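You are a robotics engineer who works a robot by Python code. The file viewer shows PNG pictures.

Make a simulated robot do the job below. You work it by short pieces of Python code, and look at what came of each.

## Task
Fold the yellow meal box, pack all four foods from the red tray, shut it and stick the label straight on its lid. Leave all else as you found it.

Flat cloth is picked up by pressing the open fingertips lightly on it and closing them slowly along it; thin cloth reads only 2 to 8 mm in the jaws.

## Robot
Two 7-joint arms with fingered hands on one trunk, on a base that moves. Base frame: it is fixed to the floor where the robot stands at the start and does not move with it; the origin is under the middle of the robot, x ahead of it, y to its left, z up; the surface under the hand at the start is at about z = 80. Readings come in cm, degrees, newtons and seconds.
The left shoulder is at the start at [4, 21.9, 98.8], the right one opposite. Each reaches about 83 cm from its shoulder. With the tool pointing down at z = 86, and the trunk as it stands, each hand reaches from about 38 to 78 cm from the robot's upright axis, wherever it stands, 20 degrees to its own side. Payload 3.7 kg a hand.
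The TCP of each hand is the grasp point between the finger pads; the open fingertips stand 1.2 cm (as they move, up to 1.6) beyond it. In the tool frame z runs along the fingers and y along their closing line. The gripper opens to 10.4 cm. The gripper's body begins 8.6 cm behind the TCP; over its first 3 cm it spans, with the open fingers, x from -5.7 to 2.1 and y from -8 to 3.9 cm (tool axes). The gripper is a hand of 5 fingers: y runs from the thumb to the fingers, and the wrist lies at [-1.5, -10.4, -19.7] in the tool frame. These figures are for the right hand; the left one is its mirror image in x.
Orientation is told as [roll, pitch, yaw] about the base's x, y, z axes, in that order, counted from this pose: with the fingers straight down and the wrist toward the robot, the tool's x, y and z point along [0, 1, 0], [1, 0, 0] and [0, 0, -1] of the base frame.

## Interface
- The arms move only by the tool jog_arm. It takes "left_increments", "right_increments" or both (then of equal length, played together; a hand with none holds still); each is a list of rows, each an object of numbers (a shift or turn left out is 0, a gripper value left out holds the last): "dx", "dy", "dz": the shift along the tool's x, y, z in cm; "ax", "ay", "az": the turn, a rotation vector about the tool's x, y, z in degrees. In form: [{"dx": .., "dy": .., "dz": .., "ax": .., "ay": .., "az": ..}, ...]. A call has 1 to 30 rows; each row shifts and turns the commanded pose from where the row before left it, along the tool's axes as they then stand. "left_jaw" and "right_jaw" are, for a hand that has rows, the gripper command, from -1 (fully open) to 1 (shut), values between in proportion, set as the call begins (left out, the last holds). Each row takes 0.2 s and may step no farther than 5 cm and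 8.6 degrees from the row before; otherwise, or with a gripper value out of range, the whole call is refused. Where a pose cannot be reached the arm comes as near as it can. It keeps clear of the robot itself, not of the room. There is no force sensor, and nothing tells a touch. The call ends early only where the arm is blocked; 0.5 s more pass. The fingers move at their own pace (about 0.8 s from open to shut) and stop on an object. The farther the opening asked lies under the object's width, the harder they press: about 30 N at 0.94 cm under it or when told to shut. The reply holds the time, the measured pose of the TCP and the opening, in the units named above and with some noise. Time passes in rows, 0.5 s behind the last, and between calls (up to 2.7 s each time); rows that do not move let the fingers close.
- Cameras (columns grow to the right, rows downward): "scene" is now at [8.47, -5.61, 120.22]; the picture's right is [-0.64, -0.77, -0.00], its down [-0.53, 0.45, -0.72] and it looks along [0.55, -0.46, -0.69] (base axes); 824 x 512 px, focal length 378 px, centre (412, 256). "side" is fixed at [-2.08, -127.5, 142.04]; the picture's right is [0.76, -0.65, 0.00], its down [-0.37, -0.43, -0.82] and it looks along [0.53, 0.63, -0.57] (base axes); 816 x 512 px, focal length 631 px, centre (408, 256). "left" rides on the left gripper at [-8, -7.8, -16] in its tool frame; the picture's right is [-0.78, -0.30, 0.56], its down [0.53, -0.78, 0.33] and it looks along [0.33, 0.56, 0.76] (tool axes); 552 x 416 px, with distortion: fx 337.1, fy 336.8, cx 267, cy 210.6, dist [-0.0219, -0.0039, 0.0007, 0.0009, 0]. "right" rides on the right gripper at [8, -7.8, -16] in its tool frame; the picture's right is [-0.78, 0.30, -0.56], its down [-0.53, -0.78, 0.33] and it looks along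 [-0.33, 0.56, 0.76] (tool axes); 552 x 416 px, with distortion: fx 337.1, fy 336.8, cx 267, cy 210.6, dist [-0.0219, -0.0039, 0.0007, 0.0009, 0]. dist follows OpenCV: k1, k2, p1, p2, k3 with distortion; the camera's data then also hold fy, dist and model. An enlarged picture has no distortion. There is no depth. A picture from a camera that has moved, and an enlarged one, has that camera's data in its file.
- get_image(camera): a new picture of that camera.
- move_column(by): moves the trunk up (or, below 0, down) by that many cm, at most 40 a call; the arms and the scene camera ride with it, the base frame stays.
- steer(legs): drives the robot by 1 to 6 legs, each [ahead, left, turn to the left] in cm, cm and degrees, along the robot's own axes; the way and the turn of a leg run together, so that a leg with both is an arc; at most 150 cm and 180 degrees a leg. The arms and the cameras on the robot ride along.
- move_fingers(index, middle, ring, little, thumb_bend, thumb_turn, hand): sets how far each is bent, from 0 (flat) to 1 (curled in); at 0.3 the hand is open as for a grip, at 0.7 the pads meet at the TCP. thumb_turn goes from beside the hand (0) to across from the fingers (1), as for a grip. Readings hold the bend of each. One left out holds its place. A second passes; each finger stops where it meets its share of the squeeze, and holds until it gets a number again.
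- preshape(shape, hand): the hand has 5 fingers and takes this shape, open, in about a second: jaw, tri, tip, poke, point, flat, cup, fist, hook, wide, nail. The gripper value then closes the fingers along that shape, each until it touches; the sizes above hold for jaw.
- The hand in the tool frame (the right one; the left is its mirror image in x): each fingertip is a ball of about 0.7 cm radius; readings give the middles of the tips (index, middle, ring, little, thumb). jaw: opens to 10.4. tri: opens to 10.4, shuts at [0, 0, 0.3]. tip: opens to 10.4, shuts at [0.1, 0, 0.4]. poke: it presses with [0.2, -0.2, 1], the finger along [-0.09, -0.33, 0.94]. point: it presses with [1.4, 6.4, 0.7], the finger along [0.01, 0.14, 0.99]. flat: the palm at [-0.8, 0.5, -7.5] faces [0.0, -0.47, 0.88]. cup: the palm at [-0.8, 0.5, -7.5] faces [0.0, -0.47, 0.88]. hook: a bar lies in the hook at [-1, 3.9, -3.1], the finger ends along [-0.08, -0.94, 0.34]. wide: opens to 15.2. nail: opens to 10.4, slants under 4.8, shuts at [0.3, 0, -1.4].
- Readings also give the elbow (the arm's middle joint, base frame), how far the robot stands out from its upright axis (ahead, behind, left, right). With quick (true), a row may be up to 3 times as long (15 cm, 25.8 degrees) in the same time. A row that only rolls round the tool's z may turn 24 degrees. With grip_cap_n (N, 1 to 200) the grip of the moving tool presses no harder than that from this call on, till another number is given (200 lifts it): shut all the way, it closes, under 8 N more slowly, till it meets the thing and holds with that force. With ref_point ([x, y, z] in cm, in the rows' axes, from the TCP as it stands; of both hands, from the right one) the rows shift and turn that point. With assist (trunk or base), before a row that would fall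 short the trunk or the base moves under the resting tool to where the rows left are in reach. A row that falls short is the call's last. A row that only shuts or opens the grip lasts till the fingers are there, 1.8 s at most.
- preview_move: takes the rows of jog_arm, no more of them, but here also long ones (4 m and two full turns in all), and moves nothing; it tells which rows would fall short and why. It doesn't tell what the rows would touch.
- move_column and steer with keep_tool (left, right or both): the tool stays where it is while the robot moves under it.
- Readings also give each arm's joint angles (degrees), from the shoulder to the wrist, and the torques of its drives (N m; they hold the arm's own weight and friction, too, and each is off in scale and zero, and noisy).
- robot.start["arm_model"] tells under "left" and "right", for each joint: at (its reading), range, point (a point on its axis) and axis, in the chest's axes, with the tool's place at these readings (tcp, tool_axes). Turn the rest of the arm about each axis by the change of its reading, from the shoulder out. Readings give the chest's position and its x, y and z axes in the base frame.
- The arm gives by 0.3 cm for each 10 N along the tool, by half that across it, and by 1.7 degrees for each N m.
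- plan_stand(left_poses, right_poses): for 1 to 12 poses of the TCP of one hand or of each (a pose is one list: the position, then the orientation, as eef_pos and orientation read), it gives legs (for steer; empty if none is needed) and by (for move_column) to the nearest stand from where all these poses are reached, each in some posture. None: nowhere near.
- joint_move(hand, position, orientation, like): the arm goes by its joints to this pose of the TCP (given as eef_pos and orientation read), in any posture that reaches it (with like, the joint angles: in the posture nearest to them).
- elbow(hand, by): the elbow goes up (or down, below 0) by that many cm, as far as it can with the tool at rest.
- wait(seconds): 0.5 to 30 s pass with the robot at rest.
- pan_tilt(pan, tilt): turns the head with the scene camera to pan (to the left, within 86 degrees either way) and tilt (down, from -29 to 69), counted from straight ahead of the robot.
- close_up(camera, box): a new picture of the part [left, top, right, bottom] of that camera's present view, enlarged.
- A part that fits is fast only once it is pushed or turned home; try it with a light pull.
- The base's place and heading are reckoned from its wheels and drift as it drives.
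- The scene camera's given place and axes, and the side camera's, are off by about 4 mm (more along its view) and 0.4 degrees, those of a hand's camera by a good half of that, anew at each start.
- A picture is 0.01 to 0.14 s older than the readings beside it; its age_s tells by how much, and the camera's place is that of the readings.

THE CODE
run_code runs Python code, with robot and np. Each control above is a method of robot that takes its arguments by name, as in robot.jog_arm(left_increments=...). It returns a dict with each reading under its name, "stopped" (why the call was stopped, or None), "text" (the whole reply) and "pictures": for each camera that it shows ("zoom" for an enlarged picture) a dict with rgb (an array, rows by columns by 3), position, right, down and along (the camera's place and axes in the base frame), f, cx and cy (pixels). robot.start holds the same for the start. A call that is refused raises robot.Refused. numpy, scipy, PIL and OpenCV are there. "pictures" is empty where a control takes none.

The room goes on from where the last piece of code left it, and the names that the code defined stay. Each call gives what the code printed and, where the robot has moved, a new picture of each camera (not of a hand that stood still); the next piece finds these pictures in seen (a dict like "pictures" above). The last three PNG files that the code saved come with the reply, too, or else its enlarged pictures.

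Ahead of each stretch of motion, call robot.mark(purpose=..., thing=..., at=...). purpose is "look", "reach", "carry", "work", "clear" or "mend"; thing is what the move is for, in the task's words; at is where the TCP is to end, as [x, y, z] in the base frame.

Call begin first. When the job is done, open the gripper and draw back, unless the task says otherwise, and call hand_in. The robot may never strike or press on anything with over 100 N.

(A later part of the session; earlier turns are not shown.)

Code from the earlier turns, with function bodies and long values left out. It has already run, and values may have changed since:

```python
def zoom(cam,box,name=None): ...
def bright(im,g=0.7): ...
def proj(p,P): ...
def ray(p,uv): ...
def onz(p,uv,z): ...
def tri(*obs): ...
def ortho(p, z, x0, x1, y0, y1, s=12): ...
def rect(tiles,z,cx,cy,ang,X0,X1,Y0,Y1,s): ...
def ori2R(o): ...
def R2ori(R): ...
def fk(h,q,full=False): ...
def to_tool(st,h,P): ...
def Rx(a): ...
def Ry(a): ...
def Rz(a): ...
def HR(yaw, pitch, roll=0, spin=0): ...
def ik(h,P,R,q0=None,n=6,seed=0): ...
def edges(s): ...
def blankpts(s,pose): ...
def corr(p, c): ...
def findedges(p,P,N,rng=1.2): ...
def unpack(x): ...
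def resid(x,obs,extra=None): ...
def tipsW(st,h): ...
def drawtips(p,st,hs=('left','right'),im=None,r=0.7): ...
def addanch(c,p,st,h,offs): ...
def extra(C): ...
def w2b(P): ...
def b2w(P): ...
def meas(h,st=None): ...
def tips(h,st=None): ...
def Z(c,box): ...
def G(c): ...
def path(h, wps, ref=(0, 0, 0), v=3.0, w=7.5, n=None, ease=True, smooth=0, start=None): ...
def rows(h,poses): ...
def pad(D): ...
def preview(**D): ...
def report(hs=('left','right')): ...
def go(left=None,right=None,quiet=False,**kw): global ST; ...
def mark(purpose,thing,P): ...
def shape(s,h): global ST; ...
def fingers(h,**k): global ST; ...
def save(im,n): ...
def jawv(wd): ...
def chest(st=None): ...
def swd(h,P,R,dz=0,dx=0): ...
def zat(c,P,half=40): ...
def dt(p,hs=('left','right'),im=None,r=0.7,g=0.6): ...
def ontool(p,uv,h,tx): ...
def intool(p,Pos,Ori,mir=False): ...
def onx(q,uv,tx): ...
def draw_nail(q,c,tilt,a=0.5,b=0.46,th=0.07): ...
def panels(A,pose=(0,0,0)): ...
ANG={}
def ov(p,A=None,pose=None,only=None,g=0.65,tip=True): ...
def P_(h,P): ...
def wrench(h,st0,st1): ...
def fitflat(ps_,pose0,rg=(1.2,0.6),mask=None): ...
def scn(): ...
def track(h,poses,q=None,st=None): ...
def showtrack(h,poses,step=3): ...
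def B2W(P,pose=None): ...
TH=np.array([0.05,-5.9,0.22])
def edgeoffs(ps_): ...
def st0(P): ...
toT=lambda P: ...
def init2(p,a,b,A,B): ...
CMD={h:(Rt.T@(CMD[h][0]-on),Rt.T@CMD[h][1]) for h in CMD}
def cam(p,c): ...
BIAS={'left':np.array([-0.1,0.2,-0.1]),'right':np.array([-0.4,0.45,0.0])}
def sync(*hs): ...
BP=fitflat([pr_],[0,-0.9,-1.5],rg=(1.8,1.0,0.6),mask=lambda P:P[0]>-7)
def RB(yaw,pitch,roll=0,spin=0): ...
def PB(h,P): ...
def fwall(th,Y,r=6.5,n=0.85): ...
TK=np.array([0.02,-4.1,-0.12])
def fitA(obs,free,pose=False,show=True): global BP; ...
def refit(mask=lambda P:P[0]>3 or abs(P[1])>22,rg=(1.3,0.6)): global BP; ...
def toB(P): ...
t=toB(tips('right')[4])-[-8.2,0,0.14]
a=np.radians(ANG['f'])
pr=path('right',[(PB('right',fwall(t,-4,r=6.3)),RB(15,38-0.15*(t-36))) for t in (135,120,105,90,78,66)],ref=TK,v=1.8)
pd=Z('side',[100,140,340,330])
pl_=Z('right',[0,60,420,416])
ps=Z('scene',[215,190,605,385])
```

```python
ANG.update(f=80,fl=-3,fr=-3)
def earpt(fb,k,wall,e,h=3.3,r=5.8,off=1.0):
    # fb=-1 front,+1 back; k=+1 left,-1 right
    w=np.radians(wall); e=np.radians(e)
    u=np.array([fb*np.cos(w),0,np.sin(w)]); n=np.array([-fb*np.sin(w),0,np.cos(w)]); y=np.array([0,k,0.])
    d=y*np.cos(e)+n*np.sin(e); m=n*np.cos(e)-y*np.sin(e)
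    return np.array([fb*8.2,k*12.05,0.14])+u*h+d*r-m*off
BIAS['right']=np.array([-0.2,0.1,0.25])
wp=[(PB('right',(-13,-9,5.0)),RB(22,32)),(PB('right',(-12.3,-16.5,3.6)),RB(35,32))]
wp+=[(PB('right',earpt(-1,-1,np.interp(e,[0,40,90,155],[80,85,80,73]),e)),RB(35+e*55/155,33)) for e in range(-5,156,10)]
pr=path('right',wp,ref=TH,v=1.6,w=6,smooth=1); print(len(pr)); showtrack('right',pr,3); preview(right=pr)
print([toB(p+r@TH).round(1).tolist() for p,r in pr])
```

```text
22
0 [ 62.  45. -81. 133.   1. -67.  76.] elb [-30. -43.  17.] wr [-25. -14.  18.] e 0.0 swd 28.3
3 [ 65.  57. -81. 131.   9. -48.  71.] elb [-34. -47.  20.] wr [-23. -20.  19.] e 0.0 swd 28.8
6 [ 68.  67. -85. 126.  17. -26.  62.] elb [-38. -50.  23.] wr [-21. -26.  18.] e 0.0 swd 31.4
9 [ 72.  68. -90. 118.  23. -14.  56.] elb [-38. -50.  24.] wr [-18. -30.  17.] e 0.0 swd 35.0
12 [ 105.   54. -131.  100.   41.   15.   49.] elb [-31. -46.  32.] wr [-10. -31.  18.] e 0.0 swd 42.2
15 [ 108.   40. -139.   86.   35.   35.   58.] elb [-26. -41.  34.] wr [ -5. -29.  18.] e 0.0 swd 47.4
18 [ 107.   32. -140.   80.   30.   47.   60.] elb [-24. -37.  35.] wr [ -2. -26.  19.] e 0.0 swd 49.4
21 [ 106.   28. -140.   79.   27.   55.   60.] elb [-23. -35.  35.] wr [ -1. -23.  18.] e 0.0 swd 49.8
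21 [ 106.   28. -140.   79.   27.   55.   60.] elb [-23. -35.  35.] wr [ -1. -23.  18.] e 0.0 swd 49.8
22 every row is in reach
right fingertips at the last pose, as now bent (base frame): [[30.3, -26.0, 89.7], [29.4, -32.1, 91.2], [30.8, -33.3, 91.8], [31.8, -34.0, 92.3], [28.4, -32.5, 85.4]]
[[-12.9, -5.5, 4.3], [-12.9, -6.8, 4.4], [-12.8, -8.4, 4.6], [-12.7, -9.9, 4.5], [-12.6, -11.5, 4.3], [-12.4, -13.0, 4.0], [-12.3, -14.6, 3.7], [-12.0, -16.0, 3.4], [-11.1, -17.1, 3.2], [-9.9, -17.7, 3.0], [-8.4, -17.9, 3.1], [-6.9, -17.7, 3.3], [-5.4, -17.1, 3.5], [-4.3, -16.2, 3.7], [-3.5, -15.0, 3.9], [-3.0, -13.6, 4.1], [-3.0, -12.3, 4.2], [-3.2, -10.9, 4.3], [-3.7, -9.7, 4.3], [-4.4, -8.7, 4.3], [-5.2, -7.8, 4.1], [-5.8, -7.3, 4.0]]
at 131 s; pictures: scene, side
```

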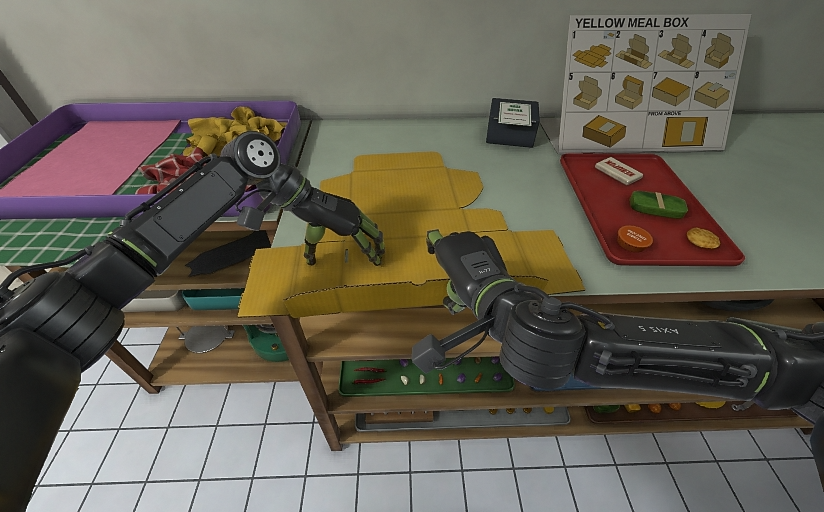

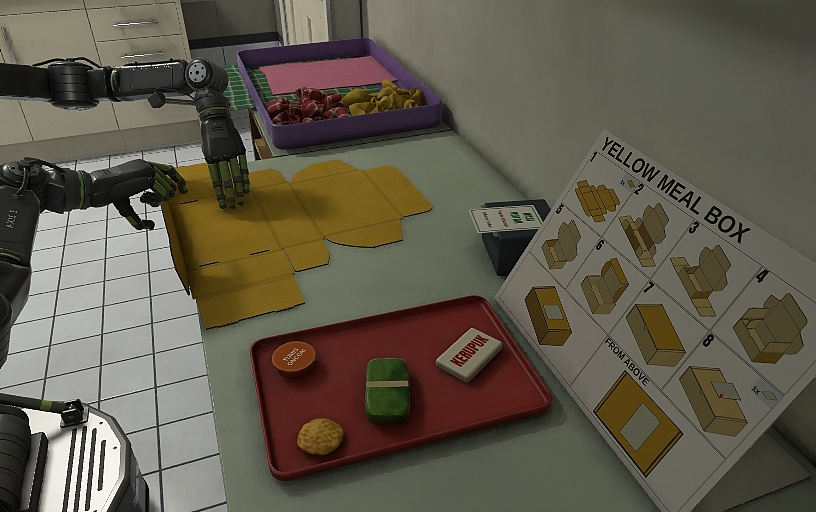

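```python
wp=[(PB('right',(-13,-9,5.0)),RB(22,28)),(PB('right',(-12.3,-16.5,4.2)),RB(30,23))]
wp+=[(PB('right',earpt(-1,-1,np.interp(e,[0,40,90,155],[80,85,80,73]),e,h=3.9,off=1.1)),RB(32+e*53/155,22)) for e in range(-5,156,10)]
pr=path('right',wp,ref=TH,v=1.6,w=6,smooth=1); print(len(pr)); showtrack('right',pr,3); preview(right=pr)
```

```text
22
0 [ 62.  45. -81. 133.   2. -68.  76.] elb [-30. -43.  17.] wr [-24. -14.  19.] e 0.0 swd 28.4
3 [ 68.  56. -82. 130.  18. -51.  67.] elb [-33. -46.  21.] wr [-22. -19.  20.] e 0.0 swd 29.5
6 [ 73.  63. -86. 125.  32. -36.  54.] elb [-36. -49.  23.] wr [-20. -24.  20.] e 0.0 swd 31.7
9 [ 80.  64. -93. 116.  50. -27.  36.] elb [-35. -49.  25.] wr [-16. -28.  20.] e 0.0 swd 35.9
12 [  90.   55. -103.  100.  108.  -19.  -23.] elb [-31. -46.  27.] wr [ -9. -28.  21.] e 0.0 swd 42.4
15 [ 82.  47. -89.  88. 125. -35. -49.] elb [-28. -43.  25.] wr [ -4. -26.  21.] e 0.0 swd 46.7
18 [ 80.  41. -86.  84. 130. -45. -59.] elb [-26. -41.  24.] wr [ -2. -23.  22.] e 0.0 swd 48.1
21 [ 79.  38. -84.  84. 132. -51. -65.] elb [-25. -40.  23.] wr [ -3. -21.  21.] e 0.0 swd 47.9
21 [ 79.  38. -84.  84. 132. -51. -65.] elb [-25. -40.  23.] wr [ -3. -21.  21.] e 0.0 swd 47.9
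22 every row is in reach
right fingertips at the last pose, as now bent (base frame): [[31.2, -25.4, 88.6], [29.9, -31.1, 91.3], [31.2, -32.2, 92.0], [32.2, -33.0, 92.5], [28.5, -32.4, 85.8]]
at 133 s; pictures: scene, side
```

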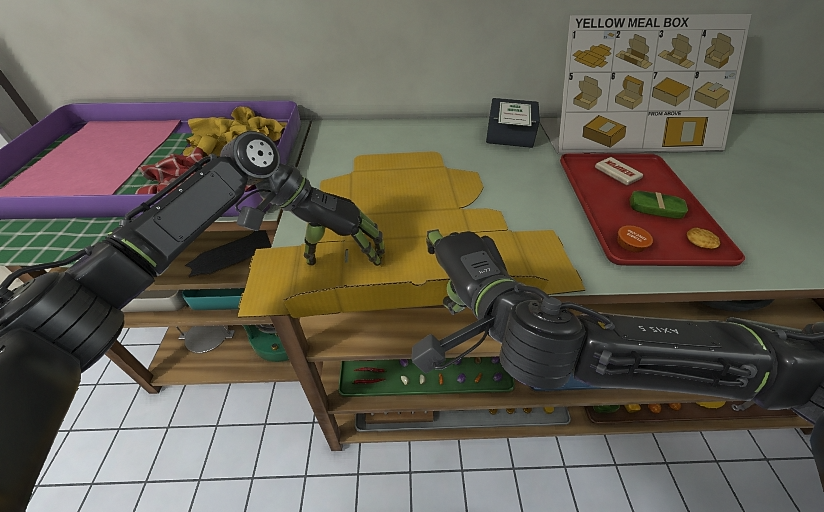

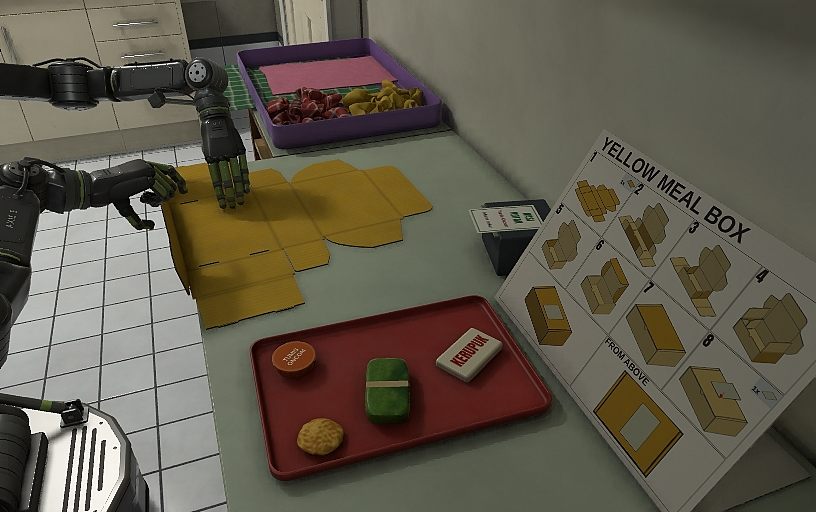

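```python
mark('work','yellow meal box: front right ear',pr[-1][0])
go(right=pr,right_jaw=-1); refit(mask=lambda P:P[0]>9 or abs(P[1])>22)
ANG.update(fr=150,f=75)
pd=Z('side',[120,160,320,330]); pl_=Z('left',[100,0,400,226]); ps=Z('scene',[330,200,560,343])
save(ov(pd),'z1.png'); save(ov(pl_),'z2.png'); save(ov(ps),'z3.png')
```

```text
right tcp [-3.92 -3.42  7.24] err [-0.19  0.09  0.2 ] [-0.2 -0.1 -0.1] w 9.75 q [77.4, 38.1, -81.8, 85.5, 129.0, -51.3, -61.7] elb [-25. -40.  22.]
    tips [[-3.93, 2.03, 9.24], [-3.14, -5.59, 11.42], [-1.47, -6.14, 12.18], [-0.38, -6.57, 12.71], [-4.12, -8.81, 4.9]] tq [22.69, 0.01, 5.98, 1.53, 0.69, 0.5, 0.07]
fit [ 1.47 -1.16  3.64] 179 0.017
at 142 s; pictures: scene, right, side, z1.png, z2.png, z3.png
```

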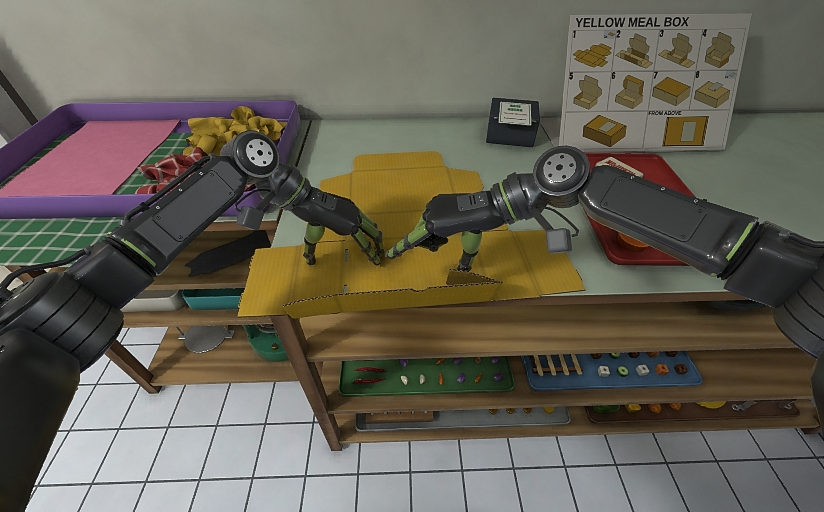

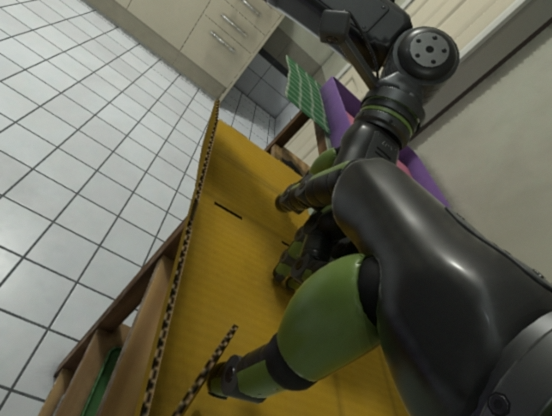

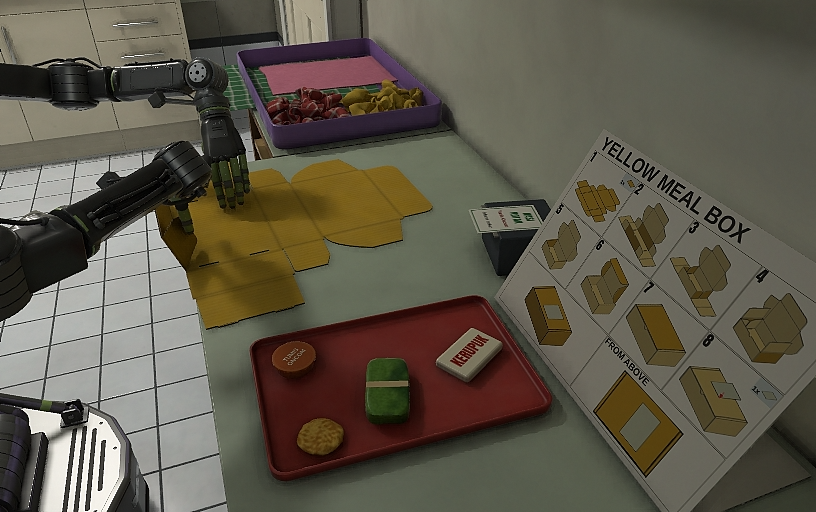

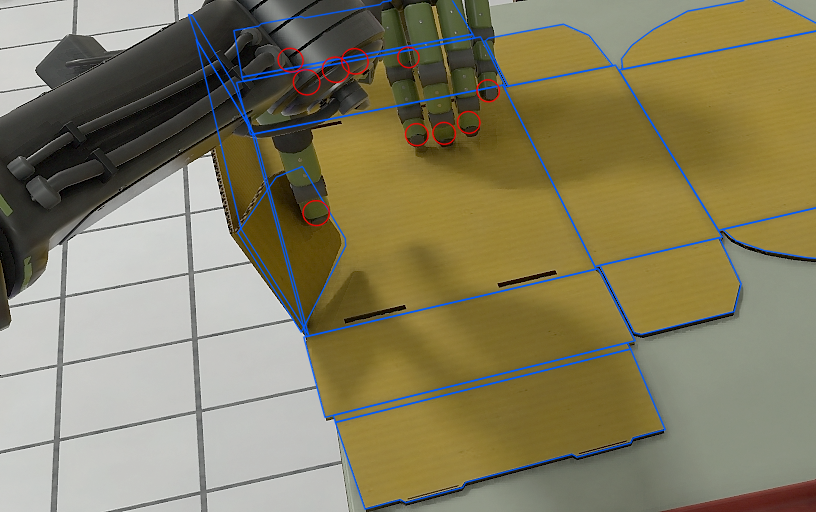

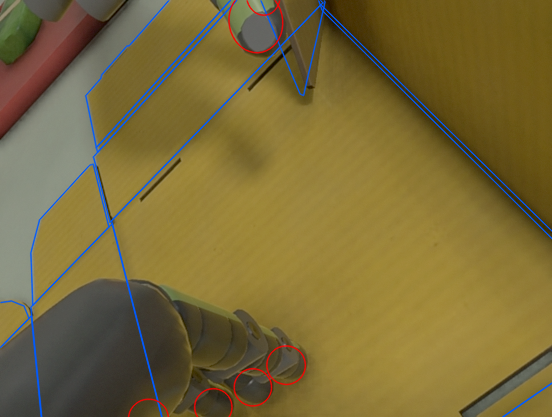

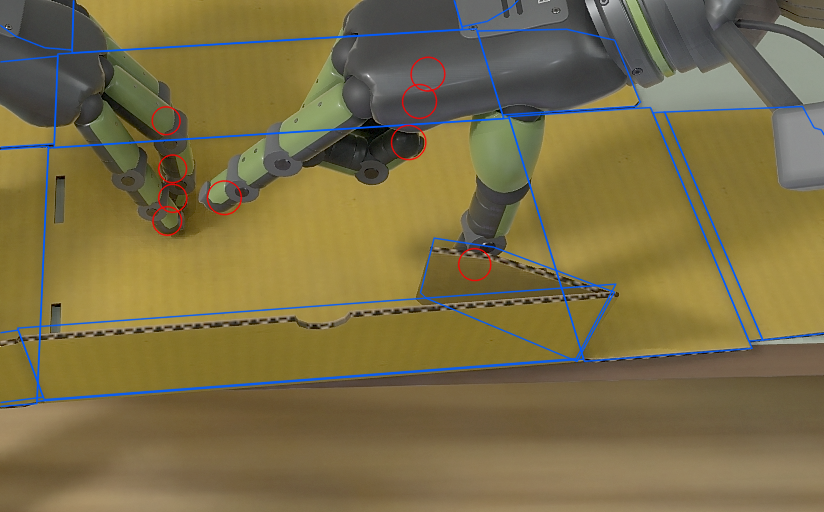

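```python
fitA([(ps,(200,329),'f',(1,2),0.14),(ps,(500,301),'f',(1,2),0.14),(ps,(433,250),'fr',3,0.14),(pl_,(311,87),'fr',1,0.14)],['f','fr'])
wp=[(PB('right',earpt(-1,-1,78,e,h=3.9,off=1.1)),RB(32+e*53/155,22)) for e in (135,115,95)]
wp+=[(PB('right',(-0.5,-16.5,4.2)),RB(55,18)),(PB('right',(8.5,-20.5,3.2)),RB(45,9)),(PB('right',(9.3,-20.7,1.8)),RB(45,8))]
pr=path('right',wp,ref=TH,v=2.0,w=6,smooth=1)
BIAS['right']=np.array([-0.25,0.1,0.1])
pr+=path('right',[(PB('right',(9.3,-20.7,0.42)),RB(45,8))],ref=TH,n=2,start=pr[-1])
pl=[CMD['left']]*(len(pr)-4)+path('left',[(CMD['left'][0]+[0,0,4.5],CMD['left'][1])],n=4)
showtrack('right',pr,4); print([toB(p+r@np.array([0,5.7,.3])).round(1).tolist() for p,r in pr])
```

```text
{'f': 72.2, 'fr': 154.1} [ 1.47 -1.16  3.64] res 0.14
0 [ 77.  38. -81.  83. 129. -51. -62.] elb [-25. -40.  22.] wr [ -2. -21.  21.] e 0.0 swd 48.2
4 [ 80.  45. -85.  86. 123. -38. -49.] elb [-27. -43.  24.] wr [ -3. -26.  22.] e 0.0 swd 47.4
8 [ 83.  41. -90.  74. 119. -39. -42.] elb [-26. -41.  25.] wr [  0. -28.  22.] e 0.0 swd 51.1
12 [ 84.  28. -90.  48. 120. -47. -46.] elb [-22. -35.  25.] wr [  7. -28.  22.] e 0.0 swd 57.4
16 [ 81.  20. -88.  32. 122. -50. -54.] elb [-20. -31.  23.] wr [  9. -28.  19.] e 0.0 swd 59.8
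16 [ 81.  20. -88.  32. 122. -50. -54.] elb [-20. -31.  23.] wr [  9. -28.  19.] e 0.0 swd 59.8
[[-3.7, 2.7, 8.9], [-2.0, 1.7, 9.0], [-0.4, 0.1, 9.1], [0.9, -1.7, 9.1], [2.2, -3.5, 9.0], [3.6, -5.0, 8.4], [5.1, -6.5, 7.9], [6.7, -7.7, 7.3], [8.5, -8.6, 6.9], [10.3, -9.5, 6.4], [12.1, -10.3, 5.9], [14.0, -11.2, 5.4], [15.7, -12.0, 4.8], [17.0, -12.5, 4.0], [17.7, -12.7, 3.1], [17.7, -12.7, 2.5], [17.7, -12.7, 1.9]]
at 142 s; pictures: none, as the robot has not moved
```

```python
mark('reach','yellow meal box',pr[-1][0])
go(pl,pr); refit(mask=lambda P:P[0]>9 or abs(P[1])>22)
ANG.update(fr=88,f=80)
ps=Z('scene',[300,190,560,352]); save(ov(ps),'z3.png'); pz=zat('right',tips('right')[4],90); save(ov(pz),'z2.png')
print(toB(tips('right')[4]))
```

```text
left tcp [ 2.95 11.39  4.57] err [0.03 0.27 0.  ] [-0.2  0.3 -0.2] w 9.87 q [70.9, 28.6, -58.7, 66.5, 96.8, -82.0, -57.1] elb [-21.  36.  19.]
    tips [[2.29, 5.6, 4.35], [3.96, 5.39, 4.2], [5.61, 5.41, 4.64], [7.19, 5.62, 6.5], [3.02, 17.24, 4.32]] tq [15.01, 0.45, 5.74, 2.33, 0.67, 0.38, 0.08]
right tcp [ 16.23 -16.95   1.64] err [0.04 0.05 0.28] [-0.4  0.3 -0.2] w 9.9 q [82.6, 21.6, -90.1, 35.2, 121.4, -49.2, -50.9] elb [-20. -32.  23.]
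    tips [[19.95, -12.53, 2.23], [16.16, -18.28, 6.22], [17.21, -19.63, 7.08], [17.87, -20.56, 7.7], [12.31, -21.44, 0.69]] tq [26.79, -0.68, 3.01, 0.26, 0.06, 0.4, -0.03]
fit [ 1.47 -1.16  3.64] 181 0.019000000000000003
[  9.53095505 -20.92235436   0.69436534]
at 147 s; pictures: scene, right, left, side, z3.png, z2.png
```

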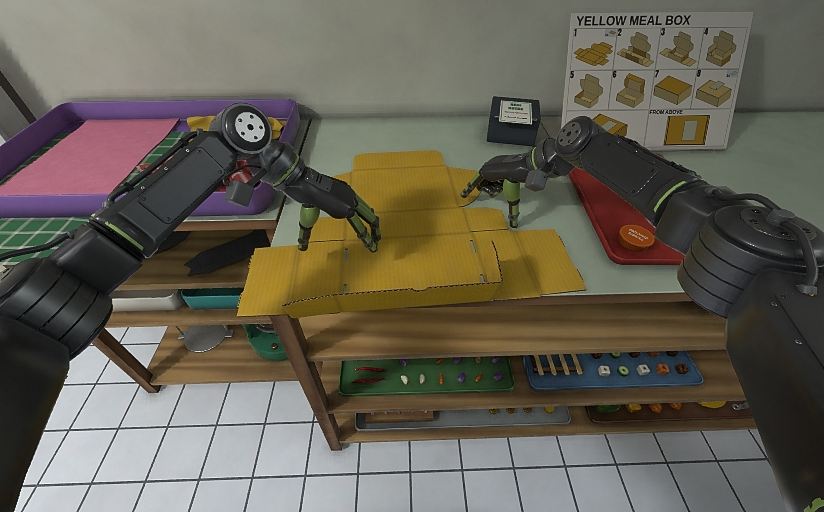

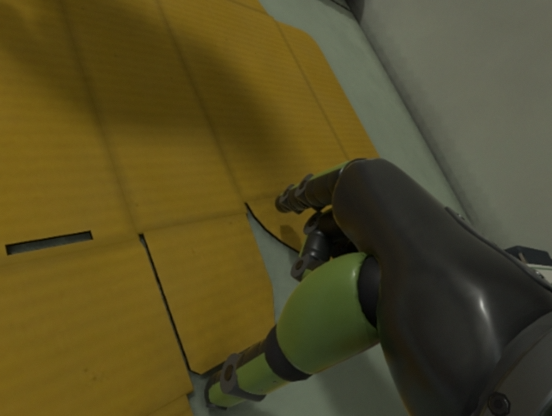

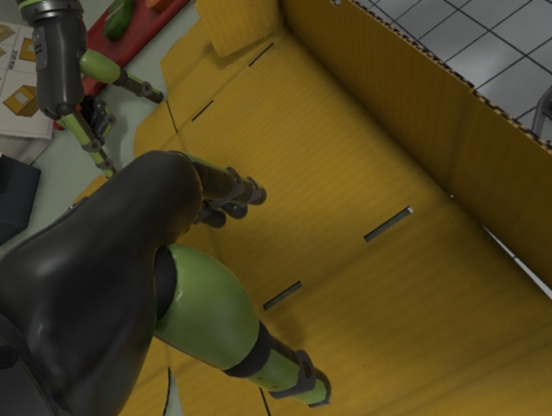

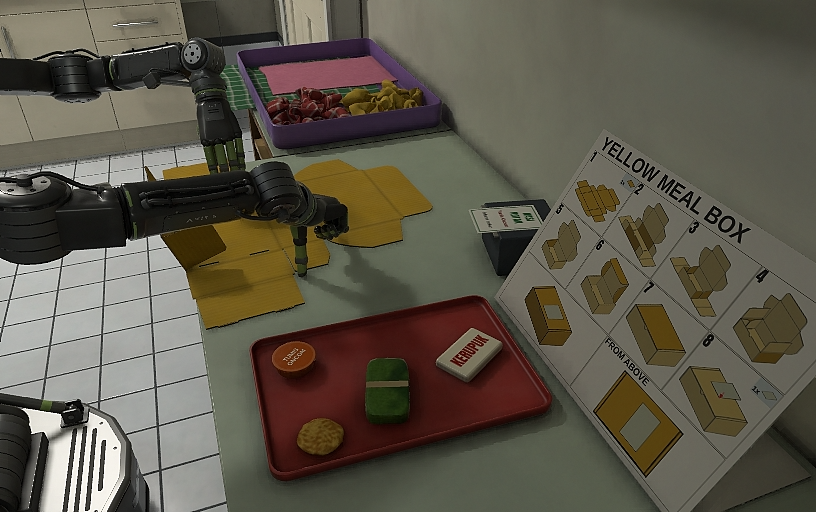

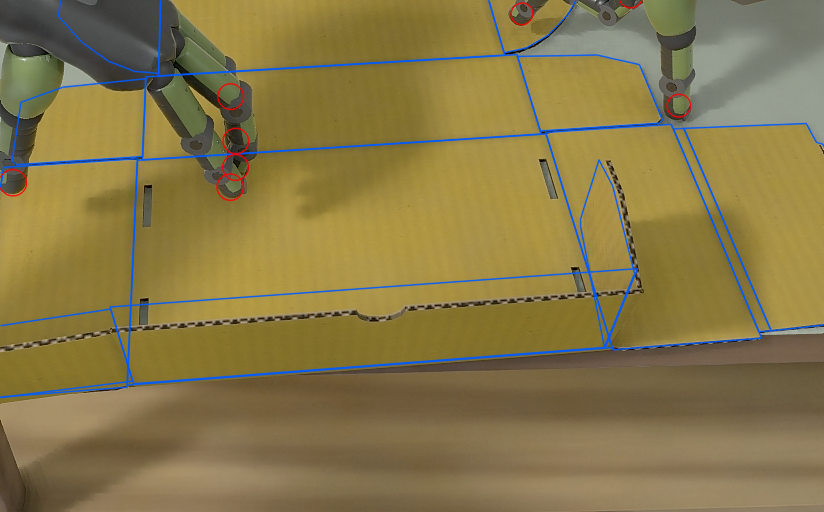

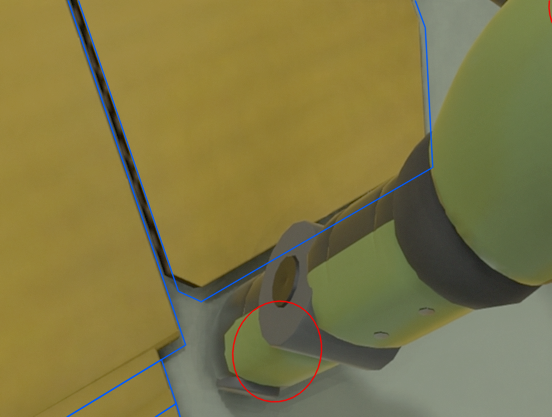

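```python
pl_=Z('left',[130,0,430,226])
fitA([(ps,(200,324),'f',(1,2),0.14),(ps,(520,301),'f',(1,2),0.14),(ps,(608,160),'fr',3,0.14)],['f','fr'])
pe=Z('scene',[200,170,340,257]); save(ov(pe),'z1.png'); save(ov(pl_),'z2.png')
```

```text
{'f': 72.4, 'fr': 88.4} [ 1.47 -1.16  3.64] res 0.1
at 147 s; pictures: z1.png, z2.png
```

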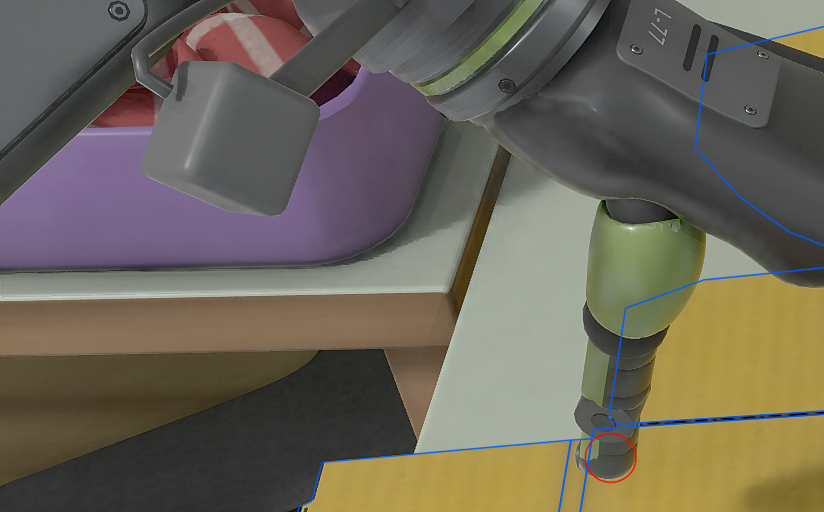

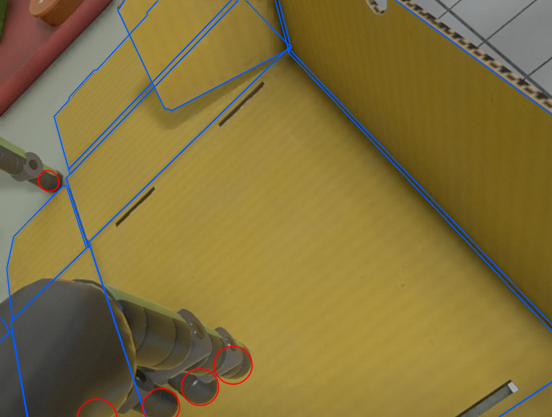

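```python
print([onz(pe,uv,0).round(1) for uv in [(449,292),(10,301),(465,300),(330,265),(410,215)]])
THL=np.array([0.02,-5.88,0.2]); BIAS['left']=np.array([0.03,0.2,0.0]); BIAS['right']=np.array([-0.05,0.05,0.2])
Rr=CMD['right'][1]; t0=CMD['right'][0]+Rr@TH
pr=path('right',[(P_('right',(11.3,-20.6,0.45)),Rr),(P_('right',(8.16,-12.96,0.42)),Rr)],ref=TH,n=12)
pl=path('left',[(P_('left',(2,19,10.5)),HR(-80,8)),(P_('left',(-7,25,12)),HR(-50,18)),(P_('left',(-13.5,26.5,10)),HR(-32,22))],ref=THL,n=12,smooth=1)
showtrack('left',pl,4)
mark('carry','yellow meal box: slide its rear ear over the table edge',pr[-1][0])
go(pl,pr)
ps=Z('scene',[170,140,560,385]); BP=np.array([0.3,7.6,-2.0]); save(ov(ps),'z3.png')
```

```text
[array([15.7, 25.7,  0. ]), array([15.7, 40.5,  0. ]), array([15.3, 25.1,  0. ]), array([17.3, 30.1,  0. ]), array([20., 28.,  0.])]
0 [ 71.  30. -58.  68.  97. -81. -55.] elb [-21.  36.  19.] wr [ 4. 22. 25.] e 0.0 swd 52.8
4 [ 67.  45. -51.  88.  98. -71. -35.] elb [-26.  43.  19.] wr [-2. 29. 30.] e 0.0 swd 46.8
8 [ 55.  68. -45. 115.  88. -50.  -5.] elb [-36.  52.  21.] wr [-14.  34.  29.] e 0.0 swd 36.1
11 [ 46.  85. -45. 133.  64. -37.  27.] elb [-44.  54.  25.] wr [-23.  34.  27.] e 0.0 swd 28.2
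left tcp [-8.91 23.49 12.6 ] err [0.07 0.05 0.21] [-0.1  0.3 -0.2] w 9.87 q [45.3, 85.0, -45.2, 132.4, 65.3, -36.6, 26.5] elb [-44.  54.  26.]
    tips [[-4.59, 20.07, 14.53], [-3.5, 21.37, 14.46], [-2.79, 22.86, 14.86], [-2.71, 24.67, 16.51], [-13.43, 26.33, 10.21]] tq [6.54, 5.98, 5.98, 0.5, -0.16, 0.95, 0.15]
right tcp [12.32 -8.65  1.4 ] err [0.23 0.03 0.14] [-0.7  0.2 -0.1] w 10.21 q [86.3, 24.0, -99.8, 57.9, 112.0, -36.9, -27.4] elb [-21. -33.  25.]
    tips [[16.03, -4.22, 1.97], [12.25, -9.96, 5.99], [13.3, -11.3, 6.86], [13.96, -12.22, 7.48], [8.47, -13.0, 0.43]] tq [21.04, -3.12, 3.91, 1.06, 0.44, 0.38, 0.19]
at 150 s; pictures: scene, right, left, side, z3.png
```

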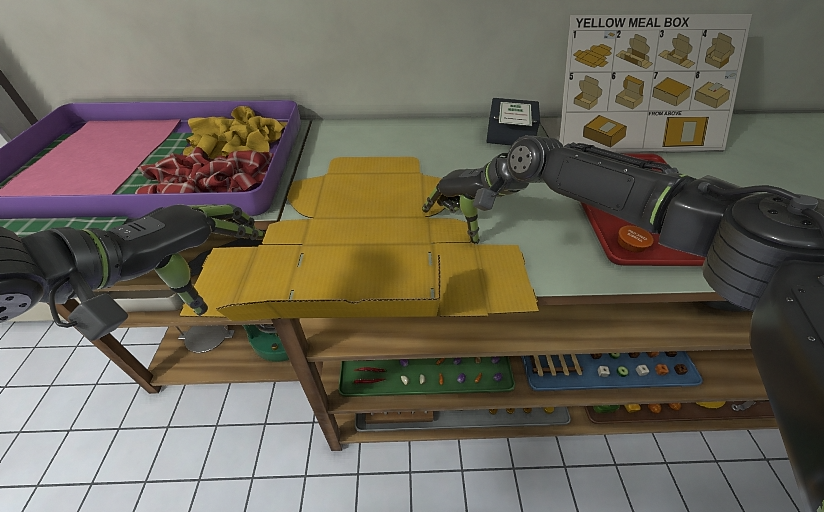

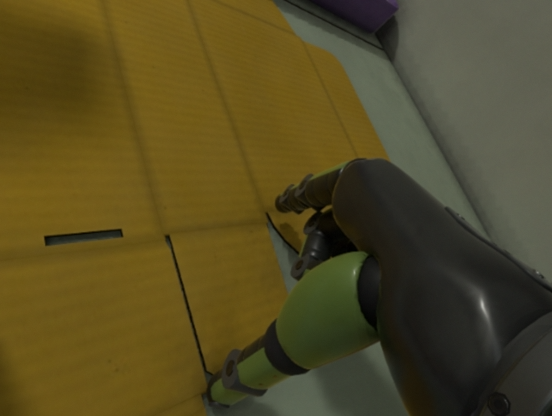

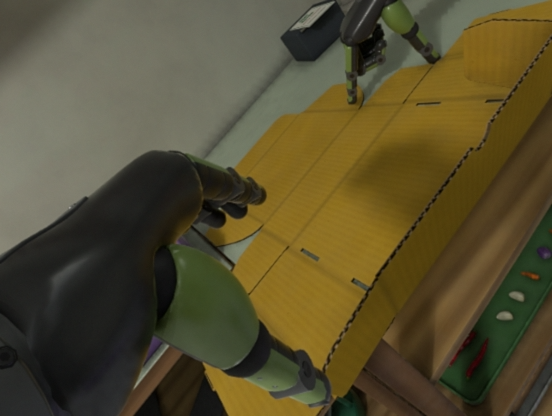

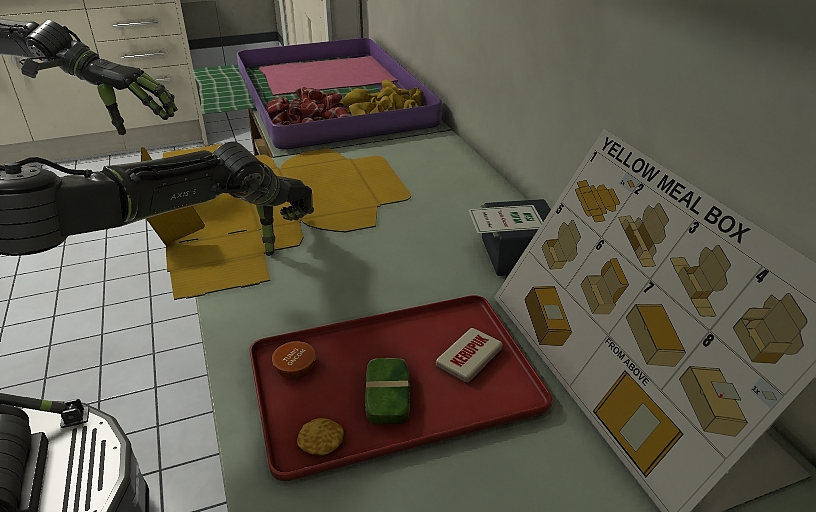

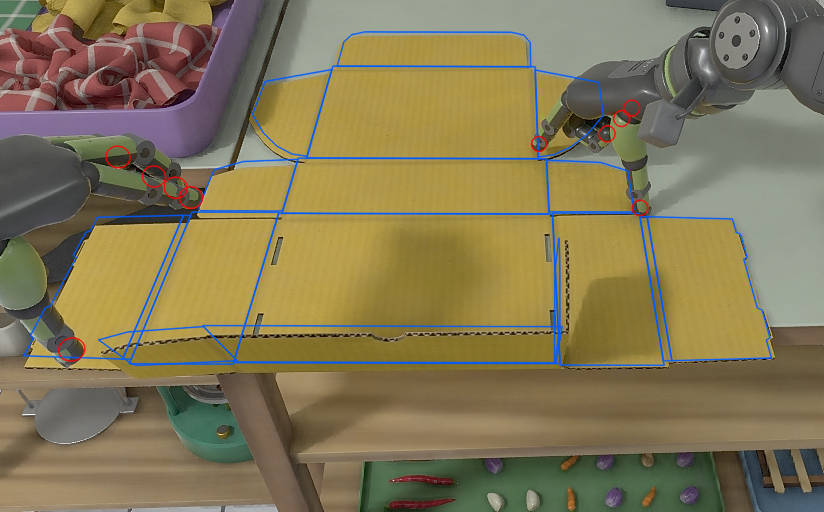

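```python
def refit(mask=lambda P:P[0]>9 or P[1]<-12,rg=(1.3,0.6)):
    global BP; BP=fitflat([Z('scene',[170,140,560,385]),Z('side',[140,140,460,340])],BP,rg=rg,mask=mask)
refit(mask=lambda P:(P[0]>12 and P[1]<24) or P[1]<-12)
pd=Z('side',[130,140,430,330]); save(ov(pd),'z1.png'); save(ov(ps),'z2.png'); pl_=Z('left',[180,0,552,416]); save(ov(pl_),'z3.png')
```

```text
fit [-0.3   7.38 -0.9 ] 153 0.020000000000000004
at 150 s; pictures: z1.png, z2.png, z3.png
```

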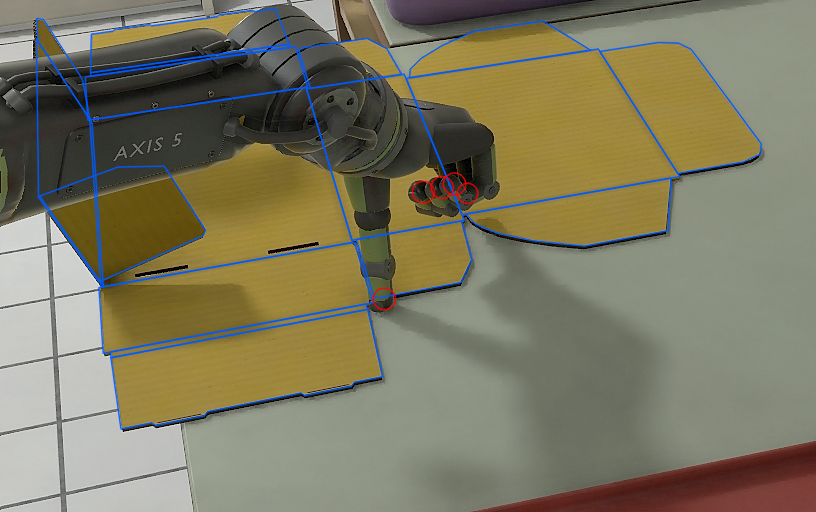

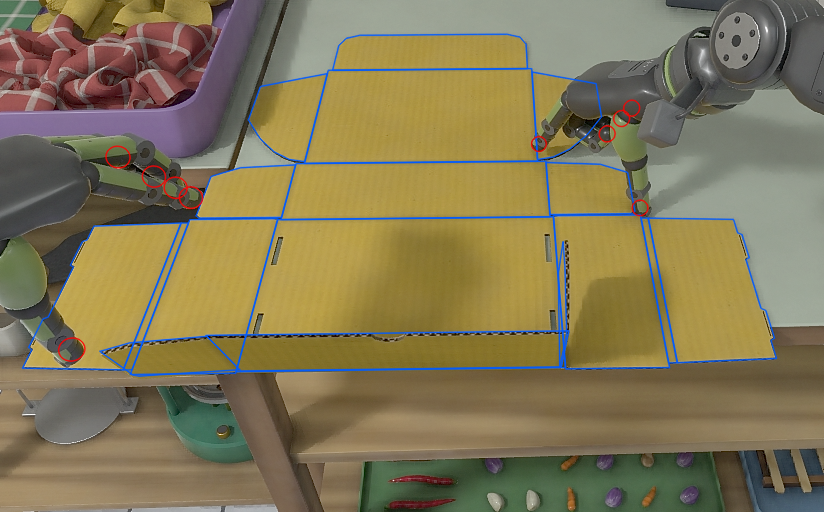

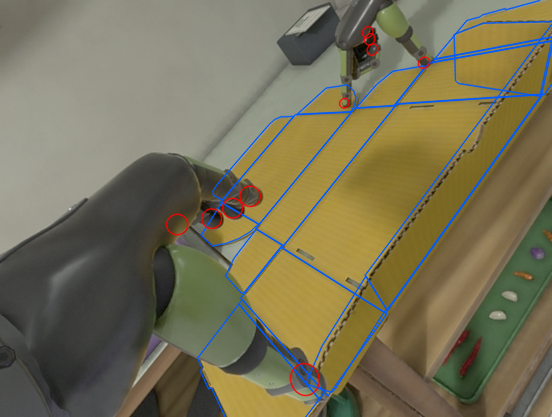

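```python
BIAS['right']=np.array([0.1,0.05,0.15]); BIAS['left']=np.array([0.05,0.1,0.15])
t0=CMD['right'][0]+CMD['right'][1]@TH
pr=path('right',[(t0+[0,-0.3,2.2],CMD['right'][1]),(PB('right',(2.0,-18.7,2.6)),RB(88,1)),(PB('right',(1.5,-18.7,1.6)),RB(90,0))],ref=TH,n=9,smooth=1)
pr+=path('right',[(PB('right',(1.5,-18.7,-0.1)),RB(90,0))],ref=TH,n=2,start=pr[-1])
pl0=path('left',[(PB('left',(-13,17.3,4.3)),RB(-30,22))],ref=THL,n=6)
pl0=[CMD['left']]*3+pl0+[pl0[-1]]
wp=[(PB('left',earpt(-1,1,np.interp(e,[0,40,90,155],[72,80,78,72]),e,h=3.9,off=1.1)),RB(-32-e*53/155,22+e*3/155)) for e in range(-5,156,10)]
pl=pl0+path('left',wp,ref=THL,v=1.6,w=6,smooth=1,start=pl0[-1]); print(len(pl)); showtrack('left',pl,3); showtrack('right',pr,4); preview(left=pl,right=pr)
```

```text
25
0 [ 45.  84. -45. 133.  63. -37.  28.] elb [-44.  54.  25.] wr [-23.  34.  27.] e 0.0 swd 28.2
3 [ 44.  84. -46. 133.  61. -37.  29.] elb [-43.  54.  25.] wr [-23.  34.  26.] e 0.0 swd 28.2
6 [ 40.  81. -48. 132.  50. -35.  35.] elb [-43.  54.  23.] wr [-22.  33.  23.] e 0.0 swd 28.5
9 [ 38.  79. -49. 132.  45. -35.  38.] elb [-42.  54.  22.] wr [-22.  32.  21.] e 0.0 swd 28.7
12 [ 43.  75. -53. 122.  59. -32.  19.] elb [-40.  53.  21.] wr [-18.  33.  20.] e 0.0 swd 33.0
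15 [ 52.  67. -56. 109.  91. -35. -18.] elb [-36.  51.  20.] wr [-12.  34.  21.] e 0.0 swd 38.7
18 [ 55.  57. -54.  99. 106. -45. -38.] elb [-32.  48.  18.] wr [-8. 32. 21.] e 0.0 swd 42.5
21 [ 56.  50. -54.  96. 112. -53. -48.] elb [-30.  46.  17.] wr [-6. 29. 21.] e 0.0 swd 43.8
24 [ 56.  48. -54.  96. 115. -59. -54.] elb [-29.  45.  16.] wr [-6. 27. 21.] e 0.0 swd 43.7
24 [ 56.  48. -54.  96. 115. -59. -54.] elb [-29.  45.  16.] wr [-6. 27. 21.] e 0.0 swd 43.7
0 [ 87.  25. -99.  60. 112. -37. -27.] elb [-21. -33.  26.] wr [  4. -20.  20.] e 0.0 swd 55.0
4 [ 86.  26. -95.  63. 118. -50. -46.] elb [-21. -34.  26.] wr [  4. -18.  22.] e 0.0 swd 54.0
8 [ 85.  25. -94.  68. 119. -60. -59.] elb [-21. -33.  25.] wr [  2. -16.  21.] e 0.0 swd 52.9
10 [ 83.  25. -94.  67. 119. -59. -60.] elb [-21. -33.  24.] wr [  2. -16.  20.] e 0.0 swd 53.2
25 every row is in reach
left fingertips at the last pose, as now bent (base frame): [[30.2, -21.0, 89.7], [31.8, -21.6, 89.6], [33.4, -22.0, 90.0], [35.2, -21.4, 91.6], [33.7, -10.9, 84.8]]
right fingertips at the last pose, as now bent (base frame): [[35.6, -26.8, 79.8], [34.3, -32.9, 84.7], [35.7, -33.7, 85.6], [36.8, -34.3, 86.2], [31.5, -37.7, 79.8]]
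at 150 s; pictures: scene, side
```

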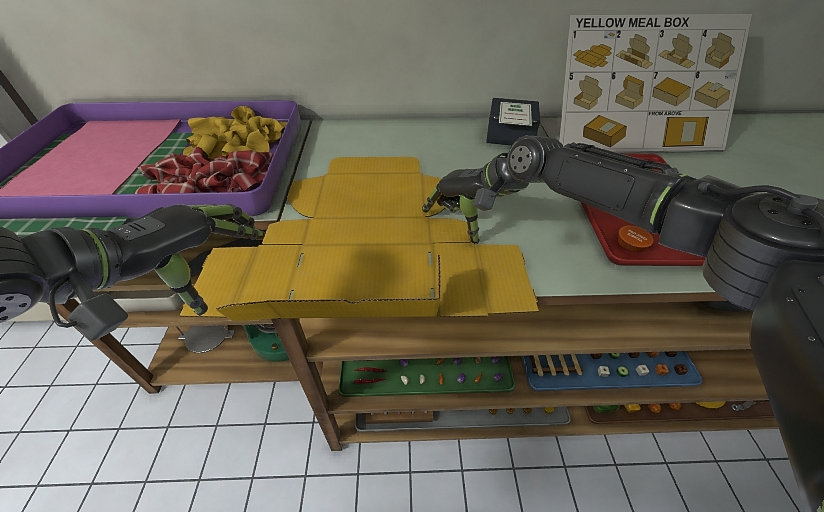

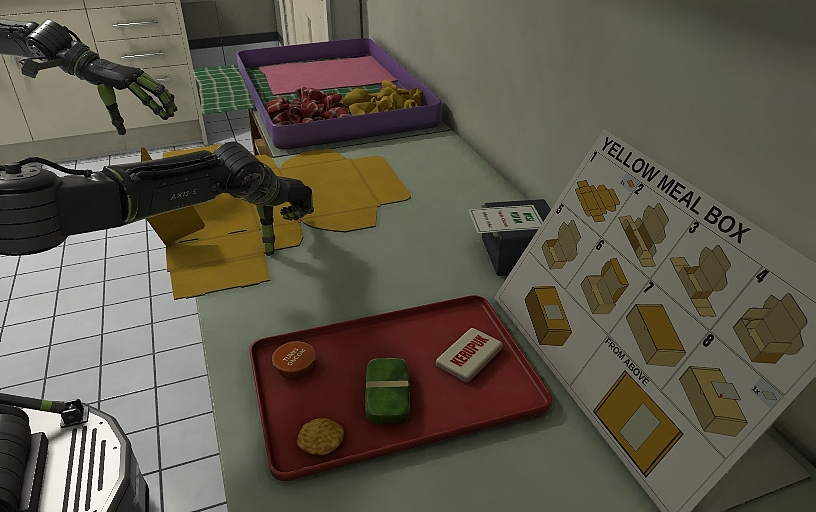

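```python
mark('work','yellow meal box: front left ear',pl[-1][0])
go(pl,pr); refit(mask=lambda P:(P[0]>12 and P[1]<24) or P[1]<-12)
ANG.update(fl=152)
ps=Z('scene',[250,200,480,343]); save(ov(ps),'z3.png'); pz=Z('right',[0,0,330,250]); save(ov(pz),'z2.png')
```

```text
left tcp [-5.96  9.66  7.61] err [0.05 0.25 0.18] [ 0.  -0.1 -0.5] w 9.78 q [56.1, 47.7, -53.6, 95.7, 116.2, -59.4, -55.1] elb [-29.  45.  16.]
    tips [[-6.22, 4.27, 9.84], [-4.53, 4.14, 9.79], [-2.9, 4.46, 10.19], [-1.4, 5.55, 11.79], [-6.34, 14.93, 4.99]] tq [11.71, 2.16, 6.65, 2.32, 0.95, 0.66, 0.15]
right tcp [ 1.01 -5.16  0.98] err [0.06 0.33 1.01] [-0.  -0.3 -0.1] w 9.73 q [84.6, 24.8, -94.1, 67.4, 118.9, -59.2, -58.4] elb [-21. -33.  25.]
    tips [[1.15, 0.61, 0.73], [1.82, -5.61, 5.66], [3.49, -5.84, 6.56], [4.59, -6.03, 7.21], [0.87, -11.12, 0.9]] tq [13.88, -0.83, 1.2, 0.34, -0.95, 0.52, -0.3]
fit [-0.33  7.92 -1.43] 142 0.019000000000000003
at 158 s; pictures: scene, right, left, side, z3.png, z2.png
```

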